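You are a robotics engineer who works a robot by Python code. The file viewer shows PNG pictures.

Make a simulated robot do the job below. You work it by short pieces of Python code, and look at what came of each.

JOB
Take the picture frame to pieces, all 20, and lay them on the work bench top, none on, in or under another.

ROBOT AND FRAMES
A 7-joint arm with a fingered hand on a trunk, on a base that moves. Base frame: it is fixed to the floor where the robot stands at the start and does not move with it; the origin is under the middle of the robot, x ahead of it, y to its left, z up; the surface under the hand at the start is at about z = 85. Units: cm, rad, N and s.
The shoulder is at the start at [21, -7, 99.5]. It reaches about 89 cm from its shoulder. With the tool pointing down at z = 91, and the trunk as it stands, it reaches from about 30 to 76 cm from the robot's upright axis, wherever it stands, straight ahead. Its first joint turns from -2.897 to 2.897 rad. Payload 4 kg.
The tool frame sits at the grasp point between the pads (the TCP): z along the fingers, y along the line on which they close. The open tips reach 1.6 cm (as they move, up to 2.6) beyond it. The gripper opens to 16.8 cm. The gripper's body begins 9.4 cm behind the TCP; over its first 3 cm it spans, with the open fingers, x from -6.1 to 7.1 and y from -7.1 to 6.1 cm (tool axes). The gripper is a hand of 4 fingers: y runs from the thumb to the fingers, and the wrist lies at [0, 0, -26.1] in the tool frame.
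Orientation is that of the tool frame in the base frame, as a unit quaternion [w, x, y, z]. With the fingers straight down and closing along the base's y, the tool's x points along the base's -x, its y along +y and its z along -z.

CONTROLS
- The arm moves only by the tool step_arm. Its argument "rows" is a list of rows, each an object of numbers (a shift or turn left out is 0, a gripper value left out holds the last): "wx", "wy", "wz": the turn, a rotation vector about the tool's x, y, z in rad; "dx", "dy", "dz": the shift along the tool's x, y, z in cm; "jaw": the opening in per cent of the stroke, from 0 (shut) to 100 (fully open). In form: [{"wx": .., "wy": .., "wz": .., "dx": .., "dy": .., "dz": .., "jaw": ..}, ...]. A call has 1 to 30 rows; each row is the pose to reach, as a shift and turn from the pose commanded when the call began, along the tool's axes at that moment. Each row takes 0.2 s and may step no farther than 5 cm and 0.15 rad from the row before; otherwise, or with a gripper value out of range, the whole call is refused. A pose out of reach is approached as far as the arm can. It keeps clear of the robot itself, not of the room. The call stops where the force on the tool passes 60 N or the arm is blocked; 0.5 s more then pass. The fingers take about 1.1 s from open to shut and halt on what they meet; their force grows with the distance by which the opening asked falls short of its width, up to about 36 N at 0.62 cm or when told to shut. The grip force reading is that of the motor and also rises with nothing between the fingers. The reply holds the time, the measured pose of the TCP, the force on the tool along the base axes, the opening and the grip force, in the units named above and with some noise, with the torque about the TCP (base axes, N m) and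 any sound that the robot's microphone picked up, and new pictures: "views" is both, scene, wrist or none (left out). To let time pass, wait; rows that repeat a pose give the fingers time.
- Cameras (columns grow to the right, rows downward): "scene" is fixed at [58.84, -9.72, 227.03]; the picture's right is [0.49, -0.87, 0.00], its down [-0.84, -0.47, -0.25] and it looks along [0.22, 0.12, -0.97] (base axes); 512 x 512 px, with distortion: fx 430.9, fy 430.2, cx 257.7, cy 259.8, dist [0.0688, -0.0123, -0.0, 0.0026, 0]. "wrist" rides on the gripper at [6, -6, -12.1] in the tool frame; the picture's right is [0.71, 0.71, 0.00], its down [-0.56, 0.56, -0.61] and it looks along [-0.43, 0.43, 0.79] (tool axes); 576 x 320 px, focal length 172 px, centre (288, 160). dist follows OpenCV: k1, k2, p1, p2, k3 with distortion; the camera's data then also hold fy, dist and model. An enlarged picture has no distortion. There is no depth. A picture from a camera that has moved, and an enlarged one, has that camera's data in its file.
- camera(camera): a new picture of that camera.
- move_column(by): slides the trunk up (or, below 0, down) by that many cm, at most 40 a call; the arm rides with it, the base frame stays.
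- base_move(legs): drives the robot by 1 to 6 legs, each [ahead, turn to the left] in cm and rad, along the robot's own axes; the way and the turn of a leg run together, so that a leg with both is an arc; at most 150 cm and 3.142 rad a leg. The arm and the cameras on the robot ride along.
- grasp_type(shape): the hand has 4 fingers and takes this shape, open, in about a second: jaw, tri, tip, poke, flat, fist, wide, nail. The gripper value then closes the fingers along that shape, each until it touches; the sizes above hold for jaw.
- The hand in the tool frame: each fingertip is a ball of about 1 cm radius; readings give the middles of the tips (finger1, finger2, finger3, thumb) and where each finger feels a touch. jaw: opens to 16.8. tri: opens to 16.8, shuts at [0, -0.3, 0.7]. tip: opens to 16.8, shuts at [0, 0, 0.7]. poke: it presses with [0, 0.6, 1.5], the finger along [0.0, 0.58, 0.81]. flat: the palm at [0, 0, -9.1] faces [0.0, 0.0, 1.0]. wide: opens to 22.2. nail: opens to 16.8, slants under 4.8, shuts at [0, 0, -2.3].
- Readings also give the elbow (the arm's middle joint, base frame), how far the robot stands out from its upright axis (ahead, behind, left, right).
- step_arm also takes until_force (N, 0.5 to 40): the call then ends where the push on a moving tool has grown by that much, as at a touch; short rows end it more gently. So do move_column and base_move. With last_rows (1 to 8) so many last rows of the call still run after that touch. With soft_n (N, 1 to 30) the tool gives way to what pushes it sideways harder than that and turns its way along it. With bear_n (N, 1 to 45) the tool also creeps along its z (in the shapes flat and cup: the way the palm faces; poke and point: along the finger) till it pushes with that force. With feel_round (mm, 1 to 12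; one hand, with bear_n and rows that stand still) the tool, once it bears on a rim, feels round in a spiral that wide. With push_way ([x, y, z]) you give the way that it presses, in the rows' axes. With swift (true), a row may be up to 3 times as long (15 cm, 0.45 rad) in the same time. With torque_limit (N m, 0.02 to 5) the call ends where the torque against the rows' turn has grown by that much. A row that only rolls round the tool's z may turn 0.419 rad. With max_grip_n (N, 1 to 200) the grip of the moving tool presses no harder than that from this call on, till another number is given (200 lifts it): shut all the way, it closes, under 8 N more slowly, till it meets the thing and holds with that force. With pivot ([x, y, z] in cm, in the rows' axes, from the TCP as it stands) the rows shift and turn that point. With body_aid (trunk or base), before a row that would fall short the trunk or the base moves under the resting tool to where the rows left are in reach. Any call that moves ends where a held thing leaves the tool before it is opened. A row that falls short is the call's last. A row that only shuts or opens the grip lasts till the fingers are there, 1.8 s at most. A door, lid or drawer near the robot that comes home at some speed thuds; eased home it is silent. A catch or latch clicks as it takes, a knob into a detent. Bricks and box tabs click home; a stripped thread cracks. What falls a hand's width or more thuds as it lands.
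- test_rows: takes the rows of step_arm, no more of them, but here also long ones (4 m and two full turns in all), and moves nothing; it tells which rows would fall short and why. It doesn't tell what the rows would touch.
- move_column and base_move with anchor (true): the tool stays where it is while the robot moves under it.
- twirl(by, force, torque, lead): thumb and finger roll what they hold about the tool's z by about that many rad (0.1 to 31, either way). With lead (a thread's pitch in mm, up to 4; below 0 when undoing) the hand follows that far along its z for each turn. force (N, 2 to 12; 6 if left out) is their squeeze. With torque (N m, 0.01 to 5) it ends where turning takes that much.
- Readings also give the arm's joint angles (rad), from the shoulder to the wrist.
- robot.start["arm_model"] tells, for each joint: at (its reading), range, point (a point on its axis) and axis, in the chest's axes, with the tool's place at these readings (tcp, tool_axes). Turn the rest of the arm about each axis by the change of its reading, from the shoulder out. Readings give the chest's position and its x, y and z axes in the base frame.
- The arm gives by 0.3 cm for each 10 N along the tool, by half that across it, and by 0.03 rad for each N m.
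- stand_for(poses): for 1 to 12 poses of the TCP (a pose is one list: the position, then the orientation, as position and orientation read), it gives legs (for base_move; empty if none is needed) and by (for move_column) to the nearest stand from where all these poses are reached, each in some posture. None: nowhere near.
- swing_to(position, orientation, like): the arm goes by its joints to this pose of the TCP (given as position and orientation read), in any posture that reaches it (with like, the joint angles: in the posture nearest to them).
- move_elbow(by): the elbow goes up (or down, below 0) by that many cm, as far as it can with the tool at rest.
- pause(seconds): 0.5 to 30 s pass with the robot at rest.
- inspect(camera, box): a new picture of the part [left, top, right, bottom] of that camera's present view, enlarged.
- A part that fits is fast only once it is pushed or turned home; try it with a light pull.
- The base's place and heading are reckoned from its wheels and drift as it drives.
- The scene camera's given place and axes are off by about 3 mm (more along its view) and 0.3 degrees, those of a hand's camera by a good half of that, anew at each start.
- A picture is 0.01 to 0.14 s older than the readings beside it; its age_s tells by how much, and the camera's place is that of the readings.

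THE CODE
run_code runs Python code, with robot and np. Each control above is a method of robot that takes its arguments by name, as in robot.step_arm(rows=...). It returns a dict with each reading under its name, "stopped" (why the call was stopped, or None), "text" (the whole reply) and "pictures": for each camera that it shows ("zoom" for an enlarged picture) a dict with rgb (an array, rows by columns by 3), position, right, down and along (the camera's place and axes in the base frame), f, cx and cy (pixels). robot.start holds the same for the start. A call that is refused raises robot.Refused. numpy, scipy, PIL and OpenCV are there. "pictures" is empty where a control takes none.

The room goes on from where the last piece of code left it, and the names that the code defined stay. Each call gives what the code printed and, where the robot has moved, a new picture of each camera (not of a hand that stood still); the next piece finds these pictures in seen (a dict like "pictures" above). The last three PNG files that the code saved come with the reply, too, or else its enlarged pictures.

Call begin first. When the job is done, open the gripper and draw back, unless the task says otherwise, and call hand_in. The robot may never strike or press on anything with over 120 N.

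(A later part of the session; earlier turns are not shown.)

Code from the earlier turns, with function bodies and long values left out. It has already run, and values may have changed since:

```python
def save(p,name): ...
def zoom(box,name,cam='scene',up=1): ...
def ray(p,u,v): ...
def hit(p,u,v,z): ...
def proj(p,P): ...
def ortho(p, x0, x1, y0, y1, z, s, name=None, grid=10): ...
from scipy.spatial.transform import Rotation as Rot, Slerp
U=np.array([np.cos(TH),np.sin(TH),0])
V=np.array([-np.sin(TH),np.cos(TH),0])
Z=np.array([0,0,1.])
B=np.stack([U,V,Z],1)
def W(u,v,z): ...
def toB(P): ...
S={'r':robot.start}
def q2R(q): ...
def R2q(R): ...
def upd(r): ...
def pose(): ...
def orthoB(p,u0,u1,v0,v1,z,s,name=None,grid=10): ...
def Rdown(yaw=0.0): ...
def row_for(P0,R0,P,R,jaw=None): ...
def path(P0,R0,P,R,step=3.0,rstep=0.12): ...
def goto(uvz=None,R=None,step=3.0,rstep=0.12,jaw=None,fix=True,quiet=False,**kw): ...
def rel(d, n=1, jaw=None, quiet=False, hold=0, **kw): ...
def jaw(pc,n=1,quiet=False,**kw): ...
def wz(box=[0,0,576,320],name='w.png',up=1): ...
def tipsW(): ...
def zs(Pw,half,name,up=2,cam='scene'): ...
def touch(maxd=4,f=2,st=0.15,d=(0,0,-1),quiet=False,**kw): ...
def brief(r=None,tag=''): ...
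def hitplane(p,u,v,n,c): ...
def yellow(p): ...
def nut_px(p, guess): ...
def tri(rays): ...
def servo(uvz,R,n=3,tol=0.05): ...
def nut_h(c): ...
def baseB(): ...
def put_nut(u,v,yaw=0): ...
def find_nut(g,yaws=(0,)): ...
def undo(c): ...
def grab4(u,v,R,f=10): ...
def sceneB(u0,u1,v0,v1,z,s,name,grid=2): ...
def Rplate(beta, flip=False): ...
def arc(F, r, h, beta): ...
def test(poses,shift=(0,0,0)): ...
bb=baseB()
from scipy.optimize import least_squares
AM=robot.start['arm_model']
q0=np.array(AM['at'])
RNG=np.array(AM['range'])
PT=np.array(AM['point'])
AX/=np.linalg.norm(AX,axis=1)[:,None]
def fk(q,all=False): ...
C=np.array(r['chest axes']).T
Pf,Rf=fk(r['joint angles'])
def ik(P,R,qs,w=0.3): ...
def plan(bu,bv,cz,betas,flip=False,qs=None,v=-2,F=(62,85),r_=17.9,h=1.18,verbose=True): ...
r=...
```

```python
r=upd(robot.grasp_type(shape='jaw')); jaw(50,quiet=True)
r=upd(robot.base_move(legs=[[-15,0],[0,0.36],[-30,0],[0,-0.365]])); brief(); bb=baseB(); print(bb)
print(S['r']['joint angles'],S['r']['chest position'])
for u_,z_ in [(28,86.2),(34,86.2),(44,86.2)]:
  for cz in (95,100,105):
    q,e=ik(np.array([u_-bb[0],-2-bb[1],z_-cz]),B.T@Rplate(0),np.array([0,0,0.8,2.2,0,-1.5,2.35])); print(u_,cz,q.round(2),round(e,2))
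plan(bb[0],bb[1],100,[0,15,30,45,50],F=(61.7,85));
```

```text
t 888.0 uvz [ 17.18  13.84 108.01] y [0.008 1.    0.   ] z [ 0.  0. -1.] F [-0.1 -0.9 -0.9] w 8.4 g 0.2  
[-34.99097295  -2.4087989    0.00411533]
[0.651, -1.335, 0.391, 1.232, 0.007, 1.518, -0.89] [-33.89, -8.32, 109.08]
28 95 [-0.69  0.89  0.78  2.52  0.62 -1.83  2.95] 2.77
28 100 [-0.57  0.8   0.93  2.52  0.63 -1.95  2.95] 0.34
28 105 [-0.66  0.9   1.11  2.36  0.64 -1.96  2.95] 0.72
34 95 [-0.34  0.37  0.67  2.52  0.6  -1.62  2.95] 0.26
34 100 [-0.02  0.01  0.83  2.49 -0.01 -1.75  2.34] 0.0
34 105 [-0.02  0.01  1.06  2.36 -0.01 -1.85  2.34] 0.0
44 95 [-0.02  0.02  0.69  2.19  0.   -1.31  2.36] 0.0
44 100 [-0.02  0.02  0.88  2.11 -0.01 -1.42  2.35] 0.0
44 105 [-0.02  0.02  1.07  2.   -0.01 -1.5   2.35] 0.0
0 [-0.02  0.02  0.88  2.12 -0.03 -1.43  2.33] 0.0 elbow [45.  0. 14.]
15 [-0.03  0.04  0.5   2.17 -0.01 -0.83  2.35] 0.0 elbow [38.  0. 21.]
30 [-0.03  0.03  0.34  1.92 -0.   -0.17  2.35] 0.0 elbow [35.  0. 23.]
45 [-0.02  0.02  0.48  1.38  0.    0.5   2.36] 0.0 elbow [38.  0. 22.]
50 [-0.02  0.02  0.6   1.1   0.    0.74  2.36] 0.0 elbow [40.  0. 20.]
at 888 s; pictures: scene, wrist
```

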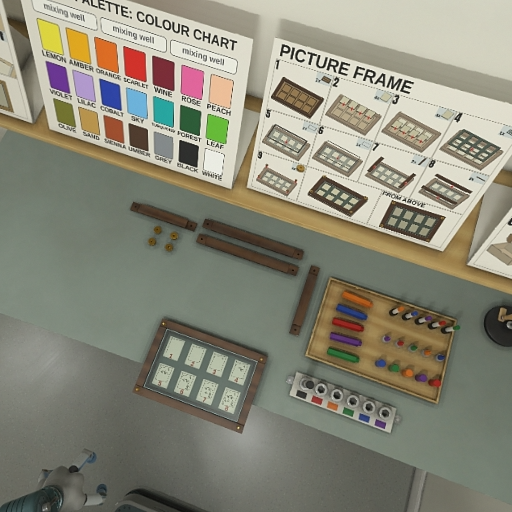

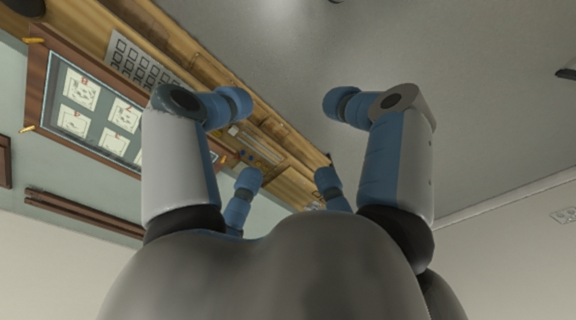

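```python
cz=S['r']['chest position'][2]
tp=(30,-2.2,112); Rt=Rplate(np.radians(35))
q,e=ik(np.array([tp[0]-bb[0],tp[1]-bb[1],tp[2]-cz]),B.T@Rt,np.array([0,0,0.3,1.9,0,0,2.35])); print(q.round(2),e)
r=upd(robot.swing_to(position=W(*tp).tolist(),orientation=R2q(Rt),like=q.tolist())); brief(); print(r['joint angles'])
r=upd(robot.move_column(by=-8)); brief(); print(r['chest position'])
print(test([((33,-2.2,98),Rplate(np.radians(15))),((34,-2.2,92),Rplate(0)),((34,-2.2,86.2),Rplate(0)),((44,-2.2,86.2),Rplate(0))]))
goto((34,-2.2,95),Rplate(np.radians(5)),rstep=0.1); print(S['r']['joint angles'])
wz([108,0,468,200],'a.png',2);
```

```text
[-0.01  0.   -0.4   2.36  0.01  0.22  2.36] 4.345932672462129e-05
 t 891.8 uvz [ 29.99  -2.11 112.11] y [-0.408 -0.706 -0.58 ] z [ 0.819 -0.002 -0.574] F [ 1.9 -0.1 -0.4] w 8.4 g 0.1  
[-0.007, -0.005, -0.403, 2.365, 0.009, 0.22, 2.363]
 t 893.3 uvz [ 29.92  -2.13 104.05] y [-0.405 -0.708 -0.578] z [ 0.819  0.    -0.574] F [ 1.  -0.1 -0.3] w 8.4 g 0.0  
[-33.95, -8.26, 101.05]
every row is in reach
 t 897.3 uvz [33.87 -2.21 95.2 ] y [-0.06  -0.706 -0.706] z [ 0.996  0.003 -0.088] F [ 0.4  0.  -0.1] w 8.4 g 0.0  
[-0.911, 1.595, 0.651, 2.213, -1.134, -0.799, 1.292]
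at 897 s; pictures: scene, wrist, a.png
```

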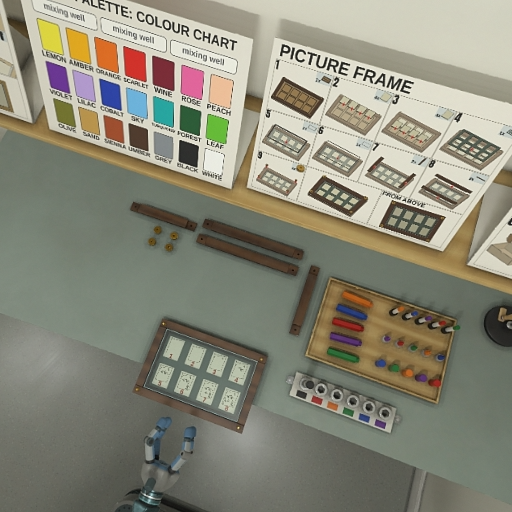

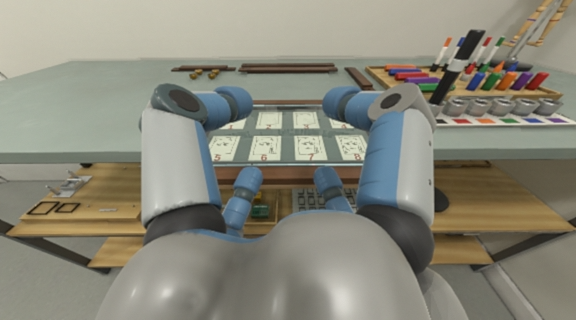

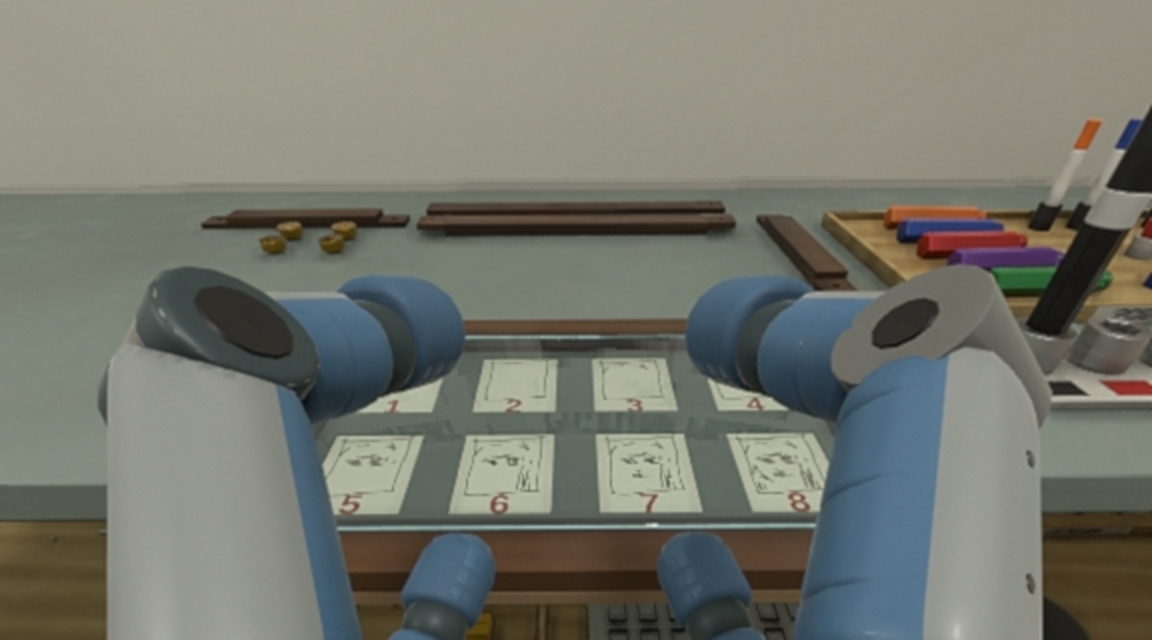

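```python
pz=wz([108,0,468,200],'w.png',1)
orthoB(pz,34,50,-14,10,87.35,40,'a.png',grid=1)
p=robot.camera(camera='wrist')['pictures']['wrist']
orthoB(p,38,54,-40,36,85,14,'b.png',grid=2)
print(toB(pz['position']))
poses=[((34,-2.2,92),Rplate(0)),((34,-2.2,86.2),Rplate(0)),((44,-2.2,86.2),Rplate(0))]
for b in np.radians([10,20,30,40,45,50]):
    a=arc((61.7,85),17.7,1.18,b); poses.append(((a[0],-2.2,a[1]),Rplate(b)))
print(test(poses))
T=tipsW(); pz2=zs((T[0]+T[3])/2,30,'c.png',1); print([proj(pz2,t).round(0) for t in T])
```

```text
[ 22.64851086  -2.29215095 104.71      ]
every row is in reach
[array([368., 301.]), array([396., 294.]), array([198., 216.]), array([161., 223.])]
at 897 s; pictures: scene, wrist, a.png, b.png, c.png
```

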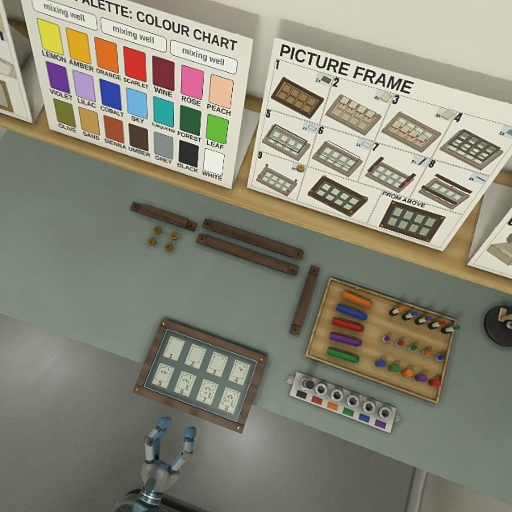

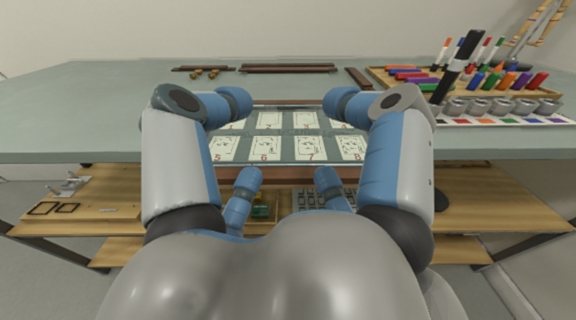

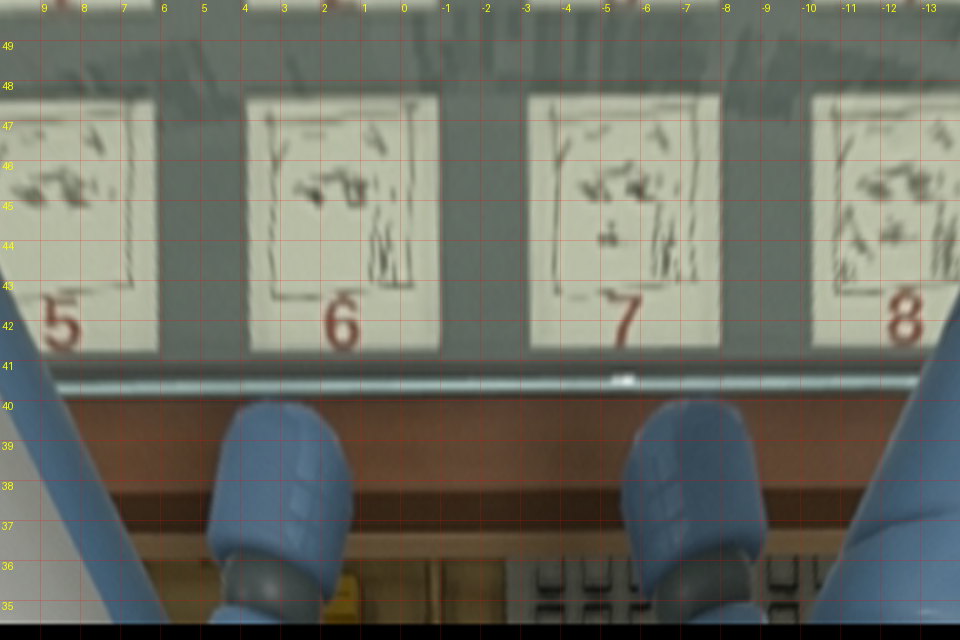

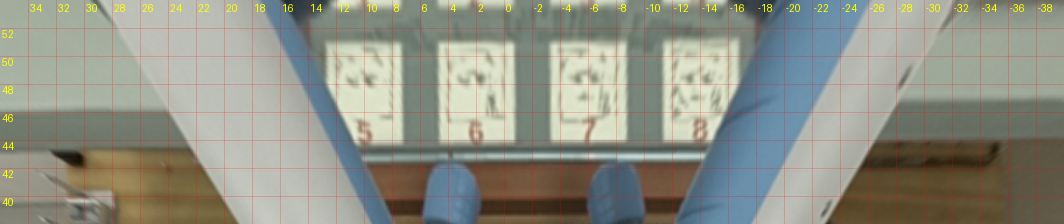

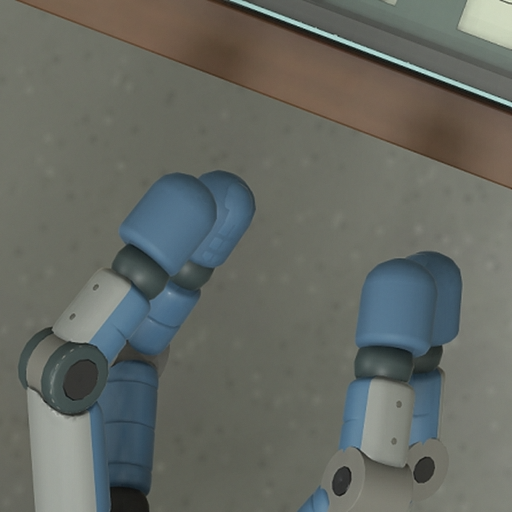

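```python
goto((34,-2.1,92),Rplate(0),rstep=0.08,quiet=True,fix=False)
goto((34,-2.1,86.2),Rplate(0),step=2); print(S['r']['joint angles'])
servo((34,-2.1,86.2),Rplate(0))
r=touch(6,2,0.5,d=(1,0,0))
wz([108,0,468,200],'a.png',2);
print([toB(t).round(2) for t in tipsW()],S['r']['joint angles'])
```

```text
t 900.7 uvz [34.01 -2.14 86.23] y [ 0.003 -0.703 -0.711] z [1.    0.003 0.002] F [-0.3 -0.9 -0.2] w 8.4 g 0.1  
[-1.293, 1.944, 1.208, 1.684, -1.258, -0.88, 1.185]
 t 904.8 uvz [39.91 -2.09 86.2 ] y [ 0.001 -0.705 -0.709] z [ 1.    -0.     0.002] F [ 0.5 -0.3  0.1] w 8.4 g 0.1  
[array([40.63, -5.73, 89.78]), array([40.61, -5.77, 82.59]), array([40.69,  1.63, 82.49]), array([40.62,  1.52, 89.91])] [-1.086, 1.651, 1.199, 1.611, -1.101, -0.923, 1.356]
at 905 s; pictures: scene, wrist, a.png
```

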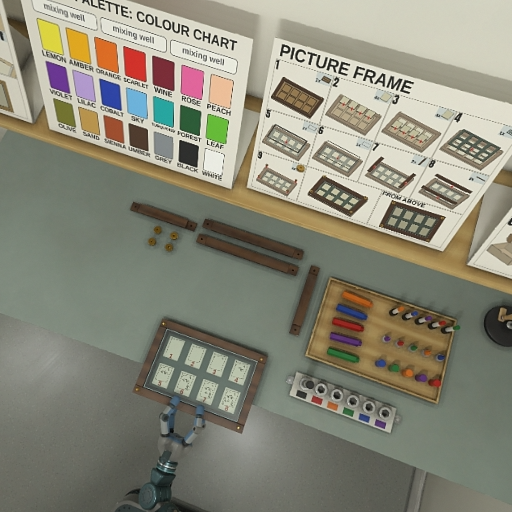

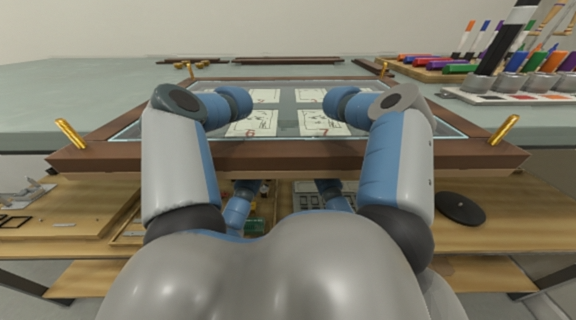

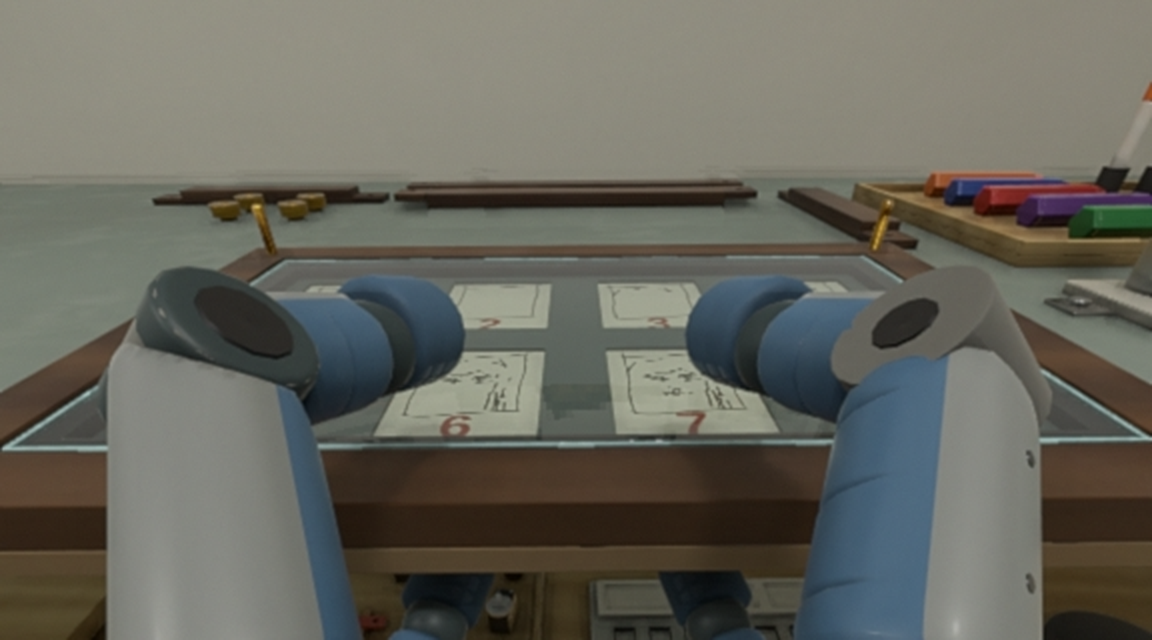

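```python
r=rel((4.2,0,0),10,until_force=2)
servo((44.1,-2.1,86.18),Rplate(0))
jaw(0,max_grip_n=10)
r=jaw(0,n=4,max_grip_n=30)
r=upd(robot.pause(seconds=1.5)); brief(); print(r['fingertips'],r['wrist_torque'])
wz([108,0,468,200],'a.png',2);
```

```text
t 907.3 uvz [44.18 -2.18 86.07] y [-0.001 -0.706 -0.709] z [ 1.    -0.004  0.002] F [-0.5  0.8  0.2] w 8.4 g 0.0  
 t 911.4 uvz [43.94 -2.04 86.18] y [ 0.001 -0.711 -0.703] z [ 1.     0.005 -0.003] F [1.5 0.8 0.1] w 3.24 g 9.9  ['mean force: [0.05, -0.05, -0.05]', 'touch: [[2.04, 0.45, 0.54], [0.52, 2.18, 0.66], [-2.11, -0.55, 0.56], [-0.48, -2.01, 0.7]]']
[[2.49, 0.03, 0.66], [0.01, 2.67, 0.72], [-2.62, -0.08, 0.52], [-0.02, -2.48, 0.76]]
 t 912.3 uvz [44.1  -1.96 86.08] y [-0.002 -0.709 -0.705] z [ 1.     0.002 -0.004] F [1.8 1.  0. ] w 3.32 g 29.9  ['mean force: [2.05, 0.54, -0.28]', 'touch: [[1.88, 0.46, 0.61], [0.41, 2.09, 0.6], [-2.09, -0.41, 0.66], [-0.32, -1.87, 0.55]]']
[[2.4, 0.02, 0.56], [0.01, 2.5, 0.59], [-2.49, 0.01, 0.53], [-0.06, -2.4, 0.55]]
 t 913.8 uvz [44.1  -1.96 86.08] y [-0.002 -0.709 -0.705] z [ 1.     0.002 -0.004] F [ 1.9  0.8 -0.3] w 3.32 g 30.2  ['mean force: [2.33, 0.85, -0.03]', 'touch: [[1.9, 0.32, 0.63], [0.42, 2.08, 0.59], [-2.11, -0.4, 0.61], [-0.41, -1.9, 0.64]]']
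[[2.4, 0.02, 0.56], [0.01, 2.5, 0.59], [-2.49, 0.01, 0.53], [-0.06, -2.4, 0.55]] [0.04, 0.03, -0.08]
at 914 s; pictures: scene, wrist, a.png
```

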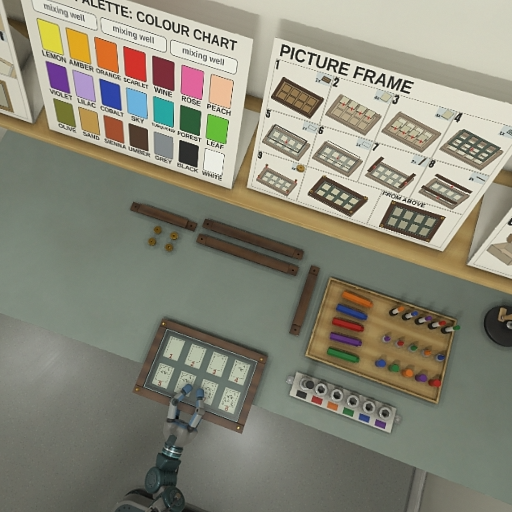

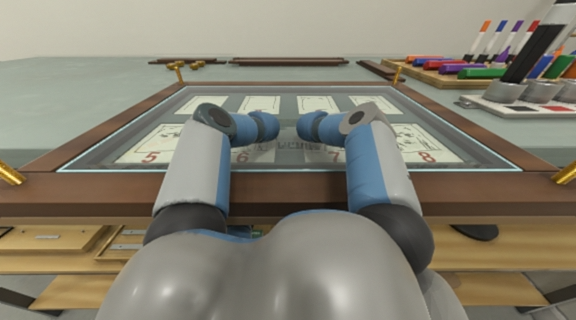

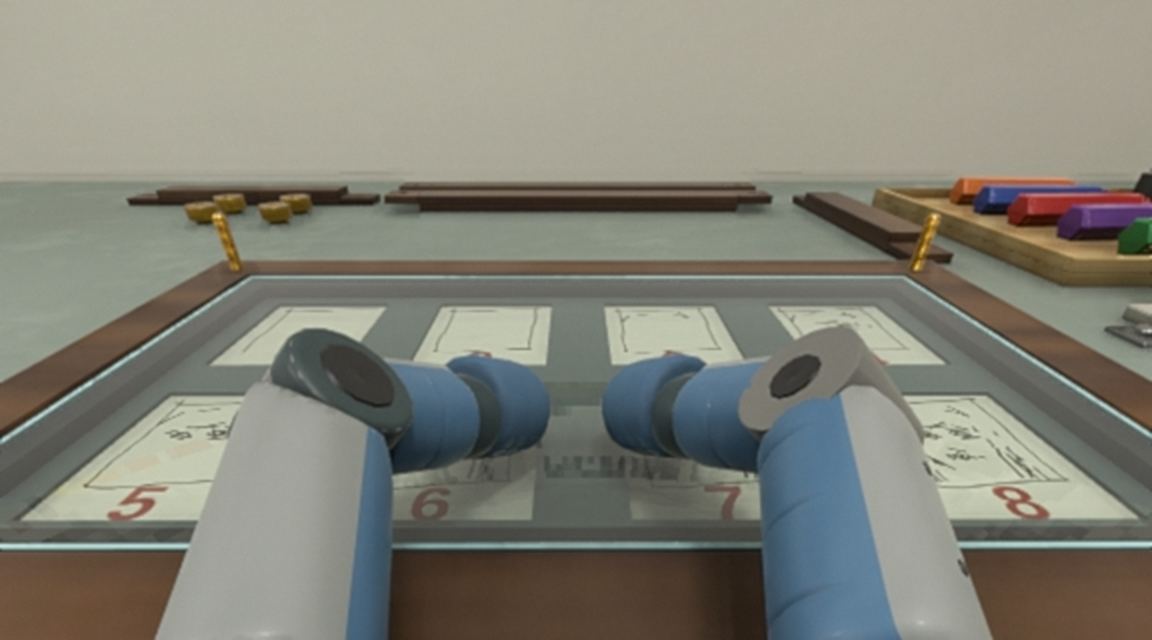

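```python
def swing(F,r_,h,v,b0,b1,flip=False,db=2.0,**kw):
    n=int(np.ceil(abs(b1-b0)/db)); bs=np.radians(np.linspace(b0,b1,n+1)[1:]); res=None
    while len(bs):
        ch,bs=bs[:28],bs[28:]
        P0,R0=pose(); rows=[]
        for b in ch:
            a=arc(F,r_,h,b); rows.append(row_for(P0,R0,W(a[0],v,a[1]),Rplate(b,flip)))
        res=upd(robot.step_arm(rows=rows,**kw))
        if res['stopped']: break
    brief(); return res
def load():
    r=upd(robot.pause(seconds=1.0)); print('mean F',toB(r['mean force']).round(2),'T',toB(r['wrist_torque']).round(2),'touch',r.get('touch'),'q',r['joint angles'])
F1=(61.65,85)
r=swing(F1,17.55,1.15,-2.05,0,12,db=1.0); load()
wz([108,0,468,200],'a.png',2);
```

```text
t 916.7 uvz [44.67 -2.05 89.69] y [-0.146 -0.71  -0.689] z [ 0.977  0.005 -0.213] F [ 0.1 -0.3 -9.2] w 3.36 g 29.6  ['touch: [[1.86, 0.39, 0.55], [0.41, 2.17, 0.61], [-2.2, -0.41, 0.58], [-0.42, -1.86, 0.53]]']
mean F [ 0.09 -0.17 -8.65] T [0.01 0.19 0.01] touch [[1.93, 0.34, 0.65], [0.39, 2.1, 0.55], [-2.08, -0.39, 0.62], [-0.41, -1.91, 0.5]] q [-0.873, 1.297, 0.803, 1.778, -0.56, -0.695, 1.874]
at 918 s; pictures: scene, wrist, a.png
```

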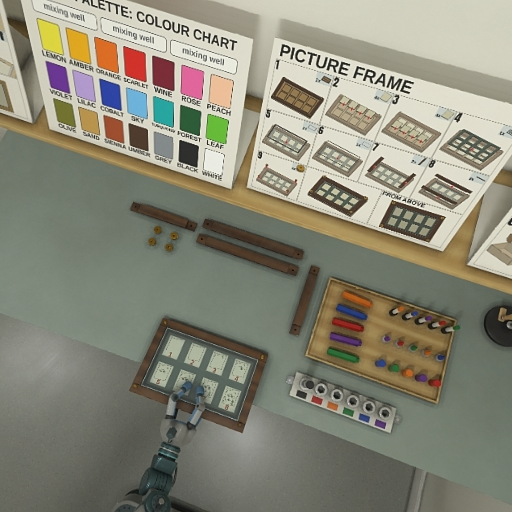

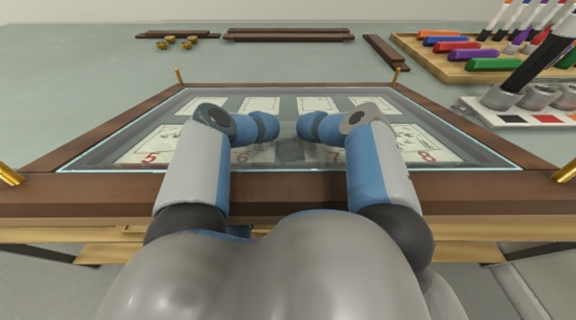

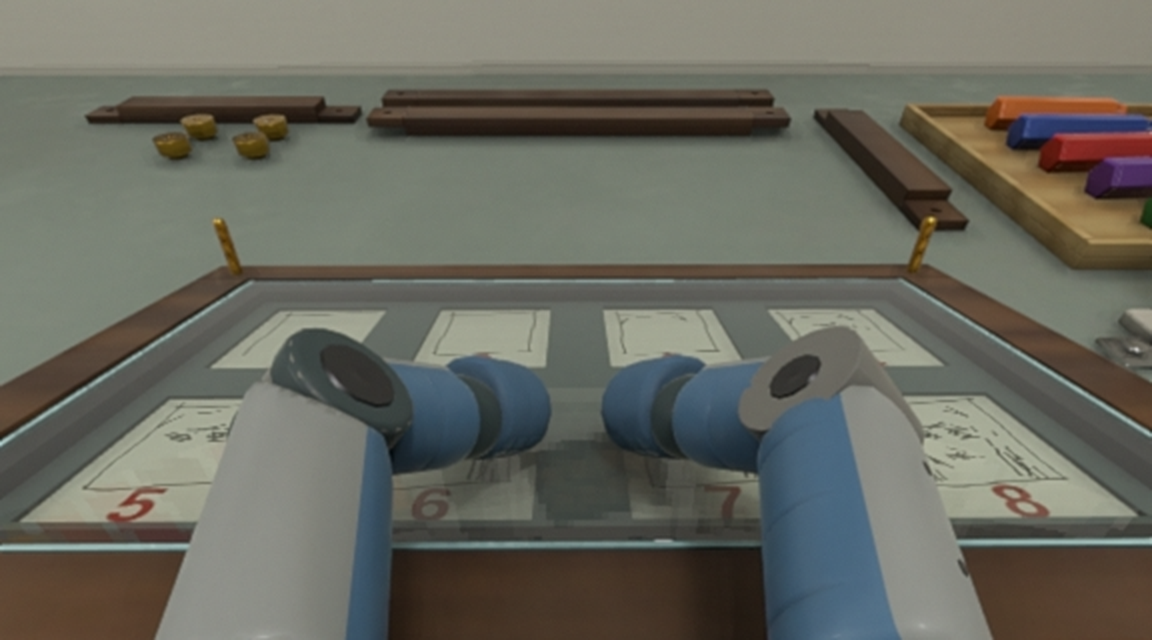

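```python
r=swing(F1,17.55,1.15,-2.05,12,45,db=1.5); load()
bb=baseB(); print(bb,S['r']['chest position'])
for bu in (-20,-15,-10,-5,0):
  for cz in (101,106,110):
    qs=np.array(S['r']['joint angles']); o=plan(bu,bb[1],cz,[45,60,75,90],qs=qs,F=F1,r_=17.55,verbose=False)
    q,e=ik(np.array([62.8-bu,0,106.5-cz]),B.T@Rplate(np.pi/2),o[-1][1])
    print(bu,cz,[round(x[2],1) for x in o],round(e,1),o[0][1].round(2),q.round(2))
```

```text
t 923.5 uvz [49.91 -2.16 98.35] y [-0.497 -0.706 -0.505] z [ 0.712  0.001 -0.703] F [ 0.7 -0.2 -9.3] w 3.38 g 30.0  ['touch: [[1.86, 0.36, 0.49], [0.41, 2.07, 0.56], [-2.15, -0.46, 0.52], [-0.37, -1.95, 0.51]]']
mean F [-0.25 -0.18 -9.11] T [-0.08  0.2   0.02] touch [[1.84, 0.39, 0.52], [0.32, 2.05, 0.57], [-2.09, -0.43, 0.62], [-0.38, -1.92, 0.52]] q [-0.565, 0.775, 0.628, 1.185, -0.176, 0.539, 2.3]
[-34.99097295  -2.4087989    0.00411533] [-33.86, -8.24, 101.01]
-20 101 [np.float64(0.0), np.float64(0.0), np.float64(0.2), np.float64(8.5)] 9.9 [-0.79  1.17  0.2   1.83 -0.28  0.35  2.18] [-0.    0.    0.92  0.26 -0.    1.75  2.36]
-20 106 [np.float64(0.0), np.float64(0.0), np.float64(0.0), np.float64(6.9)] 8.1 [-0.81  1.2   0.29  1.9  -0.27  0.2   2.13] [-0.    0.    1.    0.26 -0.    1.71  2.36]
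-20 110 [np.float64(0.0), np.float64(0.0), np.float64(0.0), np.float64(5.9)] 6.9 [-0.83  1.21  0.37  1.94 -0.27  0.08  2.1 ] [-0.    0.    1.06  0.26 -0.    1.67  2.36]
-15 101 [np.float64(0.0), np.float64(0.0), np.float64(0.0), np.float64(5.0)] 6.5 [-0.83  1.29  0.06  2.01 -0.34  0.33  2.13] [-0.    0.    0.89  0.26 -0.    1.86  2.36]
-15 106 [np.float64(0.0), np.float64(0.0), np.float64(0.0), np.float64(3.4)] 4.6 [-0.86  1.32  0.16  2.08 -0.32  0.16  2.07] [-0.    0.    0.97  0.26 -0.    1.81  2.36]
-15 110 [np.float64(0.0), np.float64(0.0), np.float64(0.0), np.float64(2.3)] 3.3 [-0.87  1.34  0.25  2.12 -0.32  0.04  2.03] [-0.    0.    1.04  0.26 -0.    1.77  2.36]
-10 101 [np.float64(0.0), np.float64(0.0), np.float64(0.0), np.float64(1.6)] 3.2 [-0.87  1.44 -0.08  2.17 -0.41  0.32  2.07] [-0.    0.    0.86  0.26 -0.    1.96  2.36]
-10 106 [np.float64(0.0), np.float64(0.0), np.float64(0.0), np.float64(0.0)] 1.1 [-0.9   1.46  0.03  2.24 -0.39  0.15  2.  ] [-0.    0.    0.94  0.26 -0.    1.91  2.36]
-10 110 [np.float64(0.0), np.float64(0.0), np.float64(0.0), np.float64(0.0)] 0.0 [-0.92  1.48  0.14  2.28 -0.39  0.01  1.94] [-0.12  0.15  0.93  0.42 -0.    1.79  2.32]
-5 101 [np.float64(0.0), np.float64(0.0), np.float64(0.0), np.float64(0.0)] 0.1 [-0.95  1.66 -0.18  2.28 -0.51  0.35  2.  ] [-0.    0.    0.72  0.46 -0.    1.96  2.36]
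-5 106 [np.float64(0.0), np.float64(0.0), np.float64(0.0), np.float64(0.0)] 0.0 [-0.98  1.67 -0.07  2.37 -0.48  0.17  1.91] [-0.34  0.45  0.64  0.78 -0.    1.72  2.24]
-5 110 [np.float64(0.0), np.float64(0.0), np.float64(0.0), np.float64(0.0)] 0.0 [-1.    1.69  0.05  2.41 -0.47  0.02  1.84] [-0.41  0.55  0.63  0.94  0.02  1.57  2.2 ]
0 101 [np.float64(0.0), np.float64(0.0), np.float64(0.0), np.float64(0.0)] 0.0 [-1.11  1.97 -0.23  2.33 -0.61  0.39  1.93] [-0.49  0.67  0.51  0.82 -0.    1.82  2.17]
0 106 [np.float64(0.0), np.float64(0.0), np.float64(0.0), np.float64(0.0)] 0.0 [-1.13  1.97 -0.12  2.43 -0.57  0.21  1.82] [-0.59  0.8   0.49  1.02 -0.    1.63  2.15]
0 110 [np.float64(0.0), np.float64(0.0), np.float64(0.0), np.float64(0.0)] 0.0 [-1.14  1.97  0.    2.48 -0.55  0.06  1.73] [-0.64  0.87  0.5   1.15  0.    1.49  2.13]
at 925 s; pictures: scene, wrist
```

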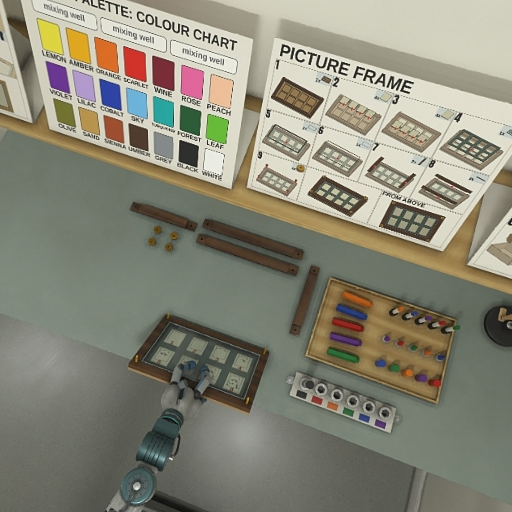

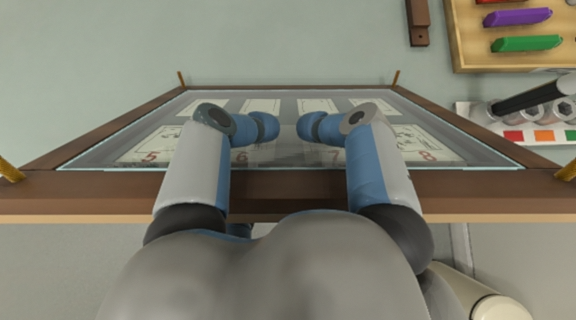

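```python
r=upd(robot.base_move(legs=[[18,0]],anchor=True)); brief(); print(baseB()); load()
if not r['stopped']:
    r=swing(F1,17.55,1.15,-2.05,45,62,db=1.5); load()
    r=upd(robot.base_move(legs=[[14,0]],anchor=True)); brief(); print(baseB())
    r=upd(robot.move_column(by=7,anchor=True)); brief(); load(); print(S['r']['chest position'])
```

```text
t 929.4 uvz [50.23 -2.05 98.52] y [-0.499 -0.705 -0.504] z [ 0.712 -0.002 -0.702] F [-0.2  0.1 -7.7] w 3.31 g 30.2  ['touch: [[1.9, 0.44, 0.51], [0.38, 2.06, 0.68], [-1.97, -0.36, 0.64], [-0.37, -1.92, 0.64]]']
[-16.52436638  -2.52256134   0.00011533]
mean F [-0.01 -0.01 -8.73] T [ 0.01  0.06 -0.01] touch [[1.86, 0.31, 0.49], [0.44, 2.13, 0.64], [-2.06, -0.4, 0.59], [-0.46, -1.88, 0.64]] q [-0.805, 1.236, 0.093, 1.963, -0.323, 0.325, 2.152]
 t 933.4 uvz [ 54.48  -2.12 101.09] y [-0.623 -0.704 -0.341] z [ 0.476  0.004 -0.879] F [-0.8 -0.4 -4.7] w 3.31 g 30.1  ['touch: [[1.94, 0.4, 0.47], [0.43, 2.17, 0.61], [-2.06, -0.45, 0.58], [-0.37, -2.01, 0.6]]']
mean F [-0.26 -0.31 -6.49] T [-0.06 -0.02 -0.04] touch [[1.95, 0.36, 0.49], [0.44, 2.08, 0.62], [-2.1, -0.37, 0.58], [-0.4, -1.86, 0.62]] q [-0.621, 0.899, 0.311, 1.412, -0.229, 0.927, 2.295]
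 t 938.5 uvz [ 54.48  -2.09 101.09] y [-0.623 -0.704 -0.341] z [ 0.476  0.004 -0.879] F [ 0.1  1.2 -7.1] w 3.31 g 29.7  ['touch: [[1.91, 0.38, 0.5], [0.35, 2.15, 0.62], [-2.0, -0.42, 0.65], [-0.43, -1.86, 0.6]]']
[-2.66056955 -2.20187867 -0.00688467]
 t 940.3 uvz [ 54.48  -2.11 101.11] y [-0.623 -0.704 -0.341] z [ 0.476  0.004 -0.879] F [-0.8 -0.4 -7.7] w 3.31 g 30.1  ['touch: [[1.89, 0.39, 0.58], [0.41, 2.13, 0.67], [-1.99, -0.46, 0.61], [-0.39, -1.89, 0.67]]']
mean F [ 0.18 -0.26 -7.44] T [-0.05  0.03 -0.03] touch [[1.9, 0.39, 0.53], [0.4, 2.07, 0.62], [-1.98, -0.39, 0.6], [-0.42, -1.84, 0.61]] q [-0.757, 1.223, -0.065, 2.121, -0.272, 0.621, 2.1]
[-2.13, -2.71, 107.87]
at 941 s; pictures: scene, wrist
```

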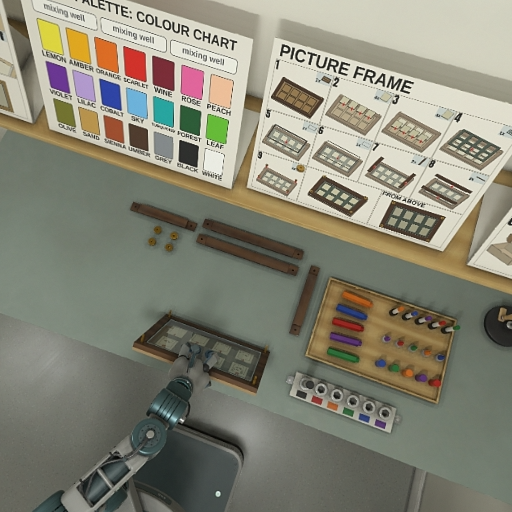

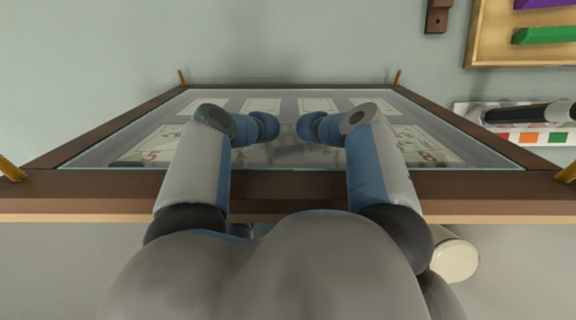

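```python
r=swing(F1,17.55,1.15,-2.05,62,90,db=1.5); load()
r=rel((0,0,1.0),5); load()
r=upd(robot.pause(seconds=3)); load()
wz([108,0,468,200],'a.png',2);
```

```text
t 945.6 uvz [ 62.55  -2.05 102.59] y [-0.709 -0.706 -0.004] z [ 0.002  0.004 -1.   ] F [-1.  -0.5 -6.3] w 3.34 g 29.5  ['touch: [[1.9, 0.37, 0.51], [0.41, 1.94, 0.59], [-2.03, -0.38, 0.57], [-0.38, -1.81, 0.56]]']
mean F [-0.28 -0.66 -5.8 ] T [-0.03 -0.01  0.  ] touch [[1.95, 0.44, 0.54], [0.42, 2.13, 0.58], [-1.94, -0.41, 0.58], [-0.41, -1.96, 0.62]] q [-0.478, 0.642, 0.518, 1.178, -0.035, 1.442, 2.224]
 t 948.2 uvz [ 62.74  -2.01 103.55] y [-0.71  -0.704 -0.006] z [ 0.005  0.004 -1.   ] F [ -0.5  -0.4 -11.1] w 3.34 g 29.5  ['touch: [[1.93, 0.38, 0.48], [0.43, 2.05, 0.56], [-2.0, -0.33, 0.61], [-0.45, -1.91, 0.66]]']
mean F [ -0.18   0.15 -11.35] T [ 0.    0.02 -0.03] touch [[1.95, 0.42, 0.51], [0.29, 2.08, 0.58], [-1.96, -0.38, 0.56], [-0.41, -1.9, 0.61]] q [-0.468, 0.632, 0.513, 1.155, -0.051, 1.468, 2.239]
mean F [  0.05   0.05 -11.07] T [-0.01 -0.03  0.  ] touch [[1.86, 0.32, 0.49], [0.45, 2.07, 0.59], [-1.95, -0.38, 0.57], [-0.41, -1.89, 0.64]] q [-0.468, 0.632, 0.513, 1.155, -0.051, 1.468, 2.239]
at 953 s; pictures: scene, wrist, a.png
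```

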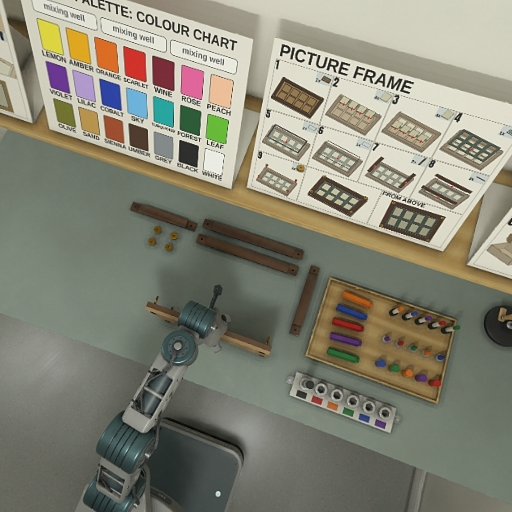

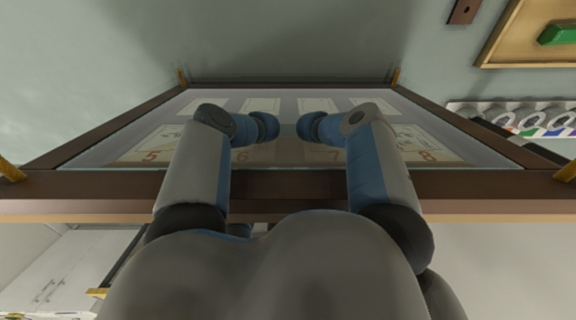

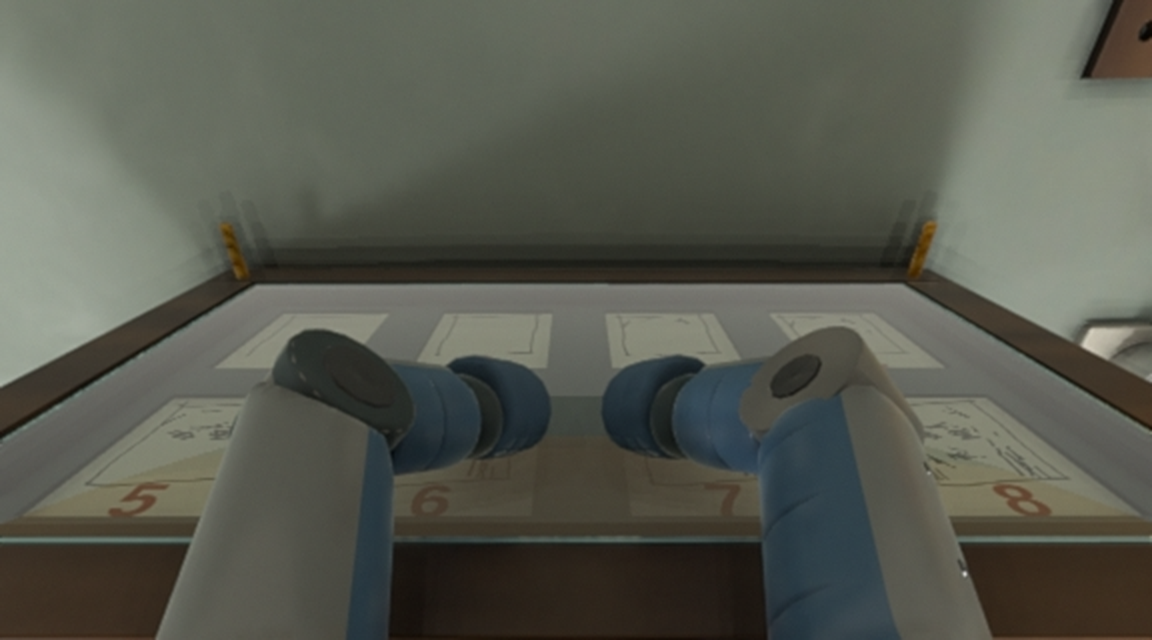

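```python
Rv=Rplate(np.pi/2)
goto((60,10,105.5),Rv,step=1.0,fix=False)
print(test([((60,10,105.5),Rdown(np.radians(a))) for a in (-180,-135,-90,-45)]))
r=goto(None,Rdown(np.radians(-135)),rstep=0.06,fix=False)
r=goto(None,Rdown(np.radians(-45)),rstep=0.06); load()
wz([108,0,468,200],'a.png',1);
```

```text
t 957.2 uvz [ 59.78   9.89 105.33] y [-0.703 -0.711  0.003] z [-0.004  0.    -1.   ] F [  0.1  -1.4 -10.3] w 3.34 g 29.5  ['touch: [[1.9, 0.33, 0.48], [0.38, 2.11, 0.58], [-2.01, -0.38, 0.63], [-0.37, -1.93, 0.59]]']
every row is in reach
 t 963.2 uvz [ 59.8    9.89 105.32] y [ 0.706 -0.708  0.002] z [-0.003 -0.005 -1.   ] F [ -0.1   0.  -11. ] w 3.34 g 30.1  ['touch: [[1.93, 0.38, 0.51], [0.39, 2.05, 0.63], [-1.99, -0.39, 0.57], [-0.41, -1.94, 0.7]]']
 t 969.1 uvz [ 59.81   9.91 105.3 ] y [ 0.706  0.708 -0.003] z [-0.004  0.    -1.   ] F [ -0.4   0.6 -10.9] w 3.34 g 30.1  ['touch: [[1.89, 0.37, 0.55], [0.38, 2.05, 0.56], [-2.02, -0.38, 0.6], [-0.41, -1.87, 0.62]]']
mean F [ -0.03  -0.11 -11.22] T [-0.   -0.02  0.  ] touch [[1.85, 0.38, 0.53], [0.38, 2.04, 0.59], [-1.97, -0.4, 0.58], [-0.42, -1.91, 0.62]] q [-0.251, 0.045, 0.351, 1.34, 0.0, 1.452, -0.583]
at 970 s; pictures: scene, wrist, a.png
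```

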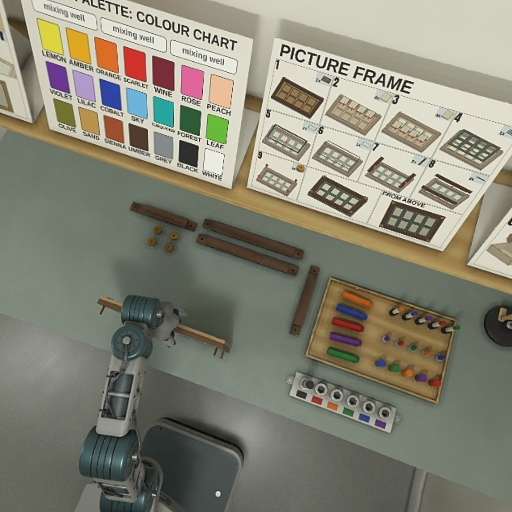

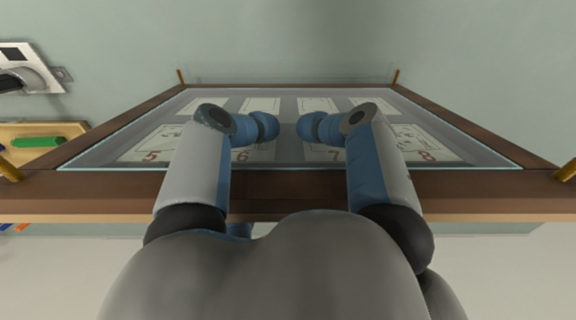

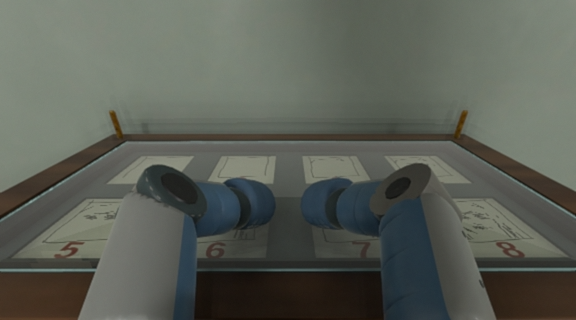

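```python
Rf=Rplate(np.pi/2,True)
goto((57,18,104.5),Rf,step=1.0,fix=False)
r=upd(robot.base_move(legs=[[0,1.577]],anchor=True)); brief(); print(baseB(),r['joint angles'])
if not r['stopped']:
    r=upd(robot.base_move(legs=[[39,0]],anchor=True)); brief(); print(baseB(),r['joint angles'])
if not r['stopped']:
    r=upd(robot.base_move(legs=[[0,-baseB()[2]]],anchor=True)); brief(); print(baseB(),r['joint angles'])
```

```text
t 972.5 uvz [ 56.94  17.98 104.48] y [0.706 0.708 0.003] z [ 0.003  0.001 -1.   ] F [  0.2  -0.6 -11.3] w 3.34 g 29.6  ['touch: [[1.92, 0.41, 0.45], [0.39, 2.14, 0.6], [-2.05, -0.37, 0.63], [-0.45, -1.87, 0.55]]']
 t 986.2 uvz [ 57.09  17.77 104.66] y [0.707 0.707 0.007] z [ 0.006  0.003 -1.   ] F [ -1.2   0.  -10.6] w 3.34 g 30.3  ['touch: [[1.88, 0.4, 0.49], [0.38, 2.08, 0.54], [-1.98, -0.39, 0.64], [-0.4, -1.93, 0.64]]']
[-2.75042624 -2.42997026  1.57311533] [0.894, 0.623, 0.618, 0.974, -0.171, 1.545, -0.562]
 t 993.9 uvz [ 57.28  17.22 104.76] y [0.707 0.707 0.006] z [ 0.005  0.004 -1.   ] F [  0.2   0.2 -11.9] w 3.34 g 30.2  ['touch: [[1.91, 0.36, 0.48], [0.36, 2.07, 0.61], [-1.93, -0.42, 0.56], [-0.45, -1.98, 0.61]]', 'cut short: leg 1']
[-2.59547811 29.93981953  1.56711533] [1.651, 0.356, 0.616, 0.972, -0.342, 1.55, -0.881]
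 t 1007.6 uvz [ 57.09  16.61 104.73] y [0.715 0.699 0.007] z [ 0.006  0.003 -1.   ] F [ -0.3  -0.7 -11.1] w 3.35 g 30.4  ['touch: [[1.94, 0.41, 0.46], [0.4, 2.08, 0.6], [-2.02, -0.44, 0.56], [-0.43, -1.93, 0.64]]']
[-2.47098122 30.19240719 -0.01088467] [-0.614, 1.22, 0.627, 0.953, -0.607, 1.555, -0.782]
at 1008 s; pictures: scene, wrist
```

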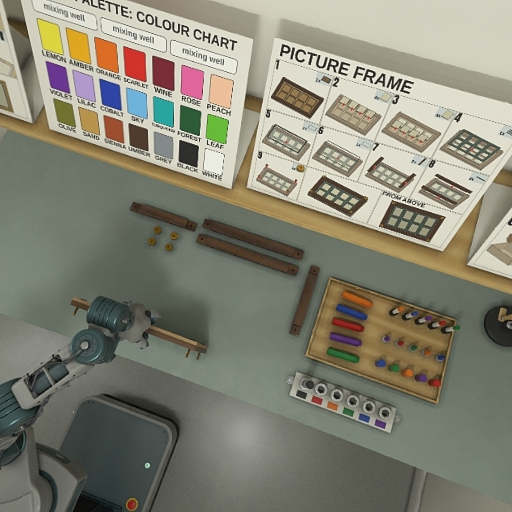

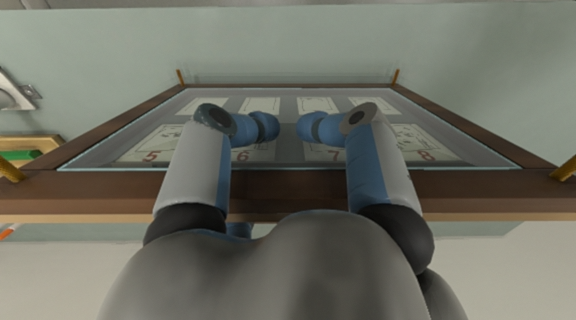

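```python
goto((56,37,104.5),Rf,step=1.0)
p=wz([144,0,432,160],'w.png',1)
orthoB(p,43,53,24,50,85,36,'a.png',grid=1)
T=tipsW(); print([toB(t).round(2) for t in T])
pz=sceneB(42,64,14,62,85,20,'b.png',2)
P,R=pose()
for sg in (1,-1):
    c=P-6.35*R[:,2]+sg*17.95*V+1.18*U
    o=np.array(pz['position']); print(toB(c).round(2),'->',toB(o+(c-o)*(85-o[2])/(c-o)[2]).round(2))
```

```text
t 1013.3 uvz [ 56.    37.12 104.41] y [0.703 0.711 0.006] z [ 0.005  0.004 -1.   ] F [ -0.3  -0.1 -10.5] w 3.35 g 29.8  ['touch: [[1.86, 0.42, 0.52], [0.35, 2.13, 0.59], [-2.01, -0.41, 0.65], [-0.38, -1.88, 0.64]]']
[array([ 54.35,  38.76, 103.87]), array([ 57.75,  38.9 , 103.84]), array([ 57.7 ,  35.4 , 103.85]), array([ 54.35,  35.49, 103.74])]
[ 57.15  55.04 110.76] -> [57.33 71.56 85.  ]
[ 57.15  19.14 110.76] -> [57.33 27.7  85.  ]
at 1013 s; pictures: scene, wrist, w.png, a.png, b.png
```

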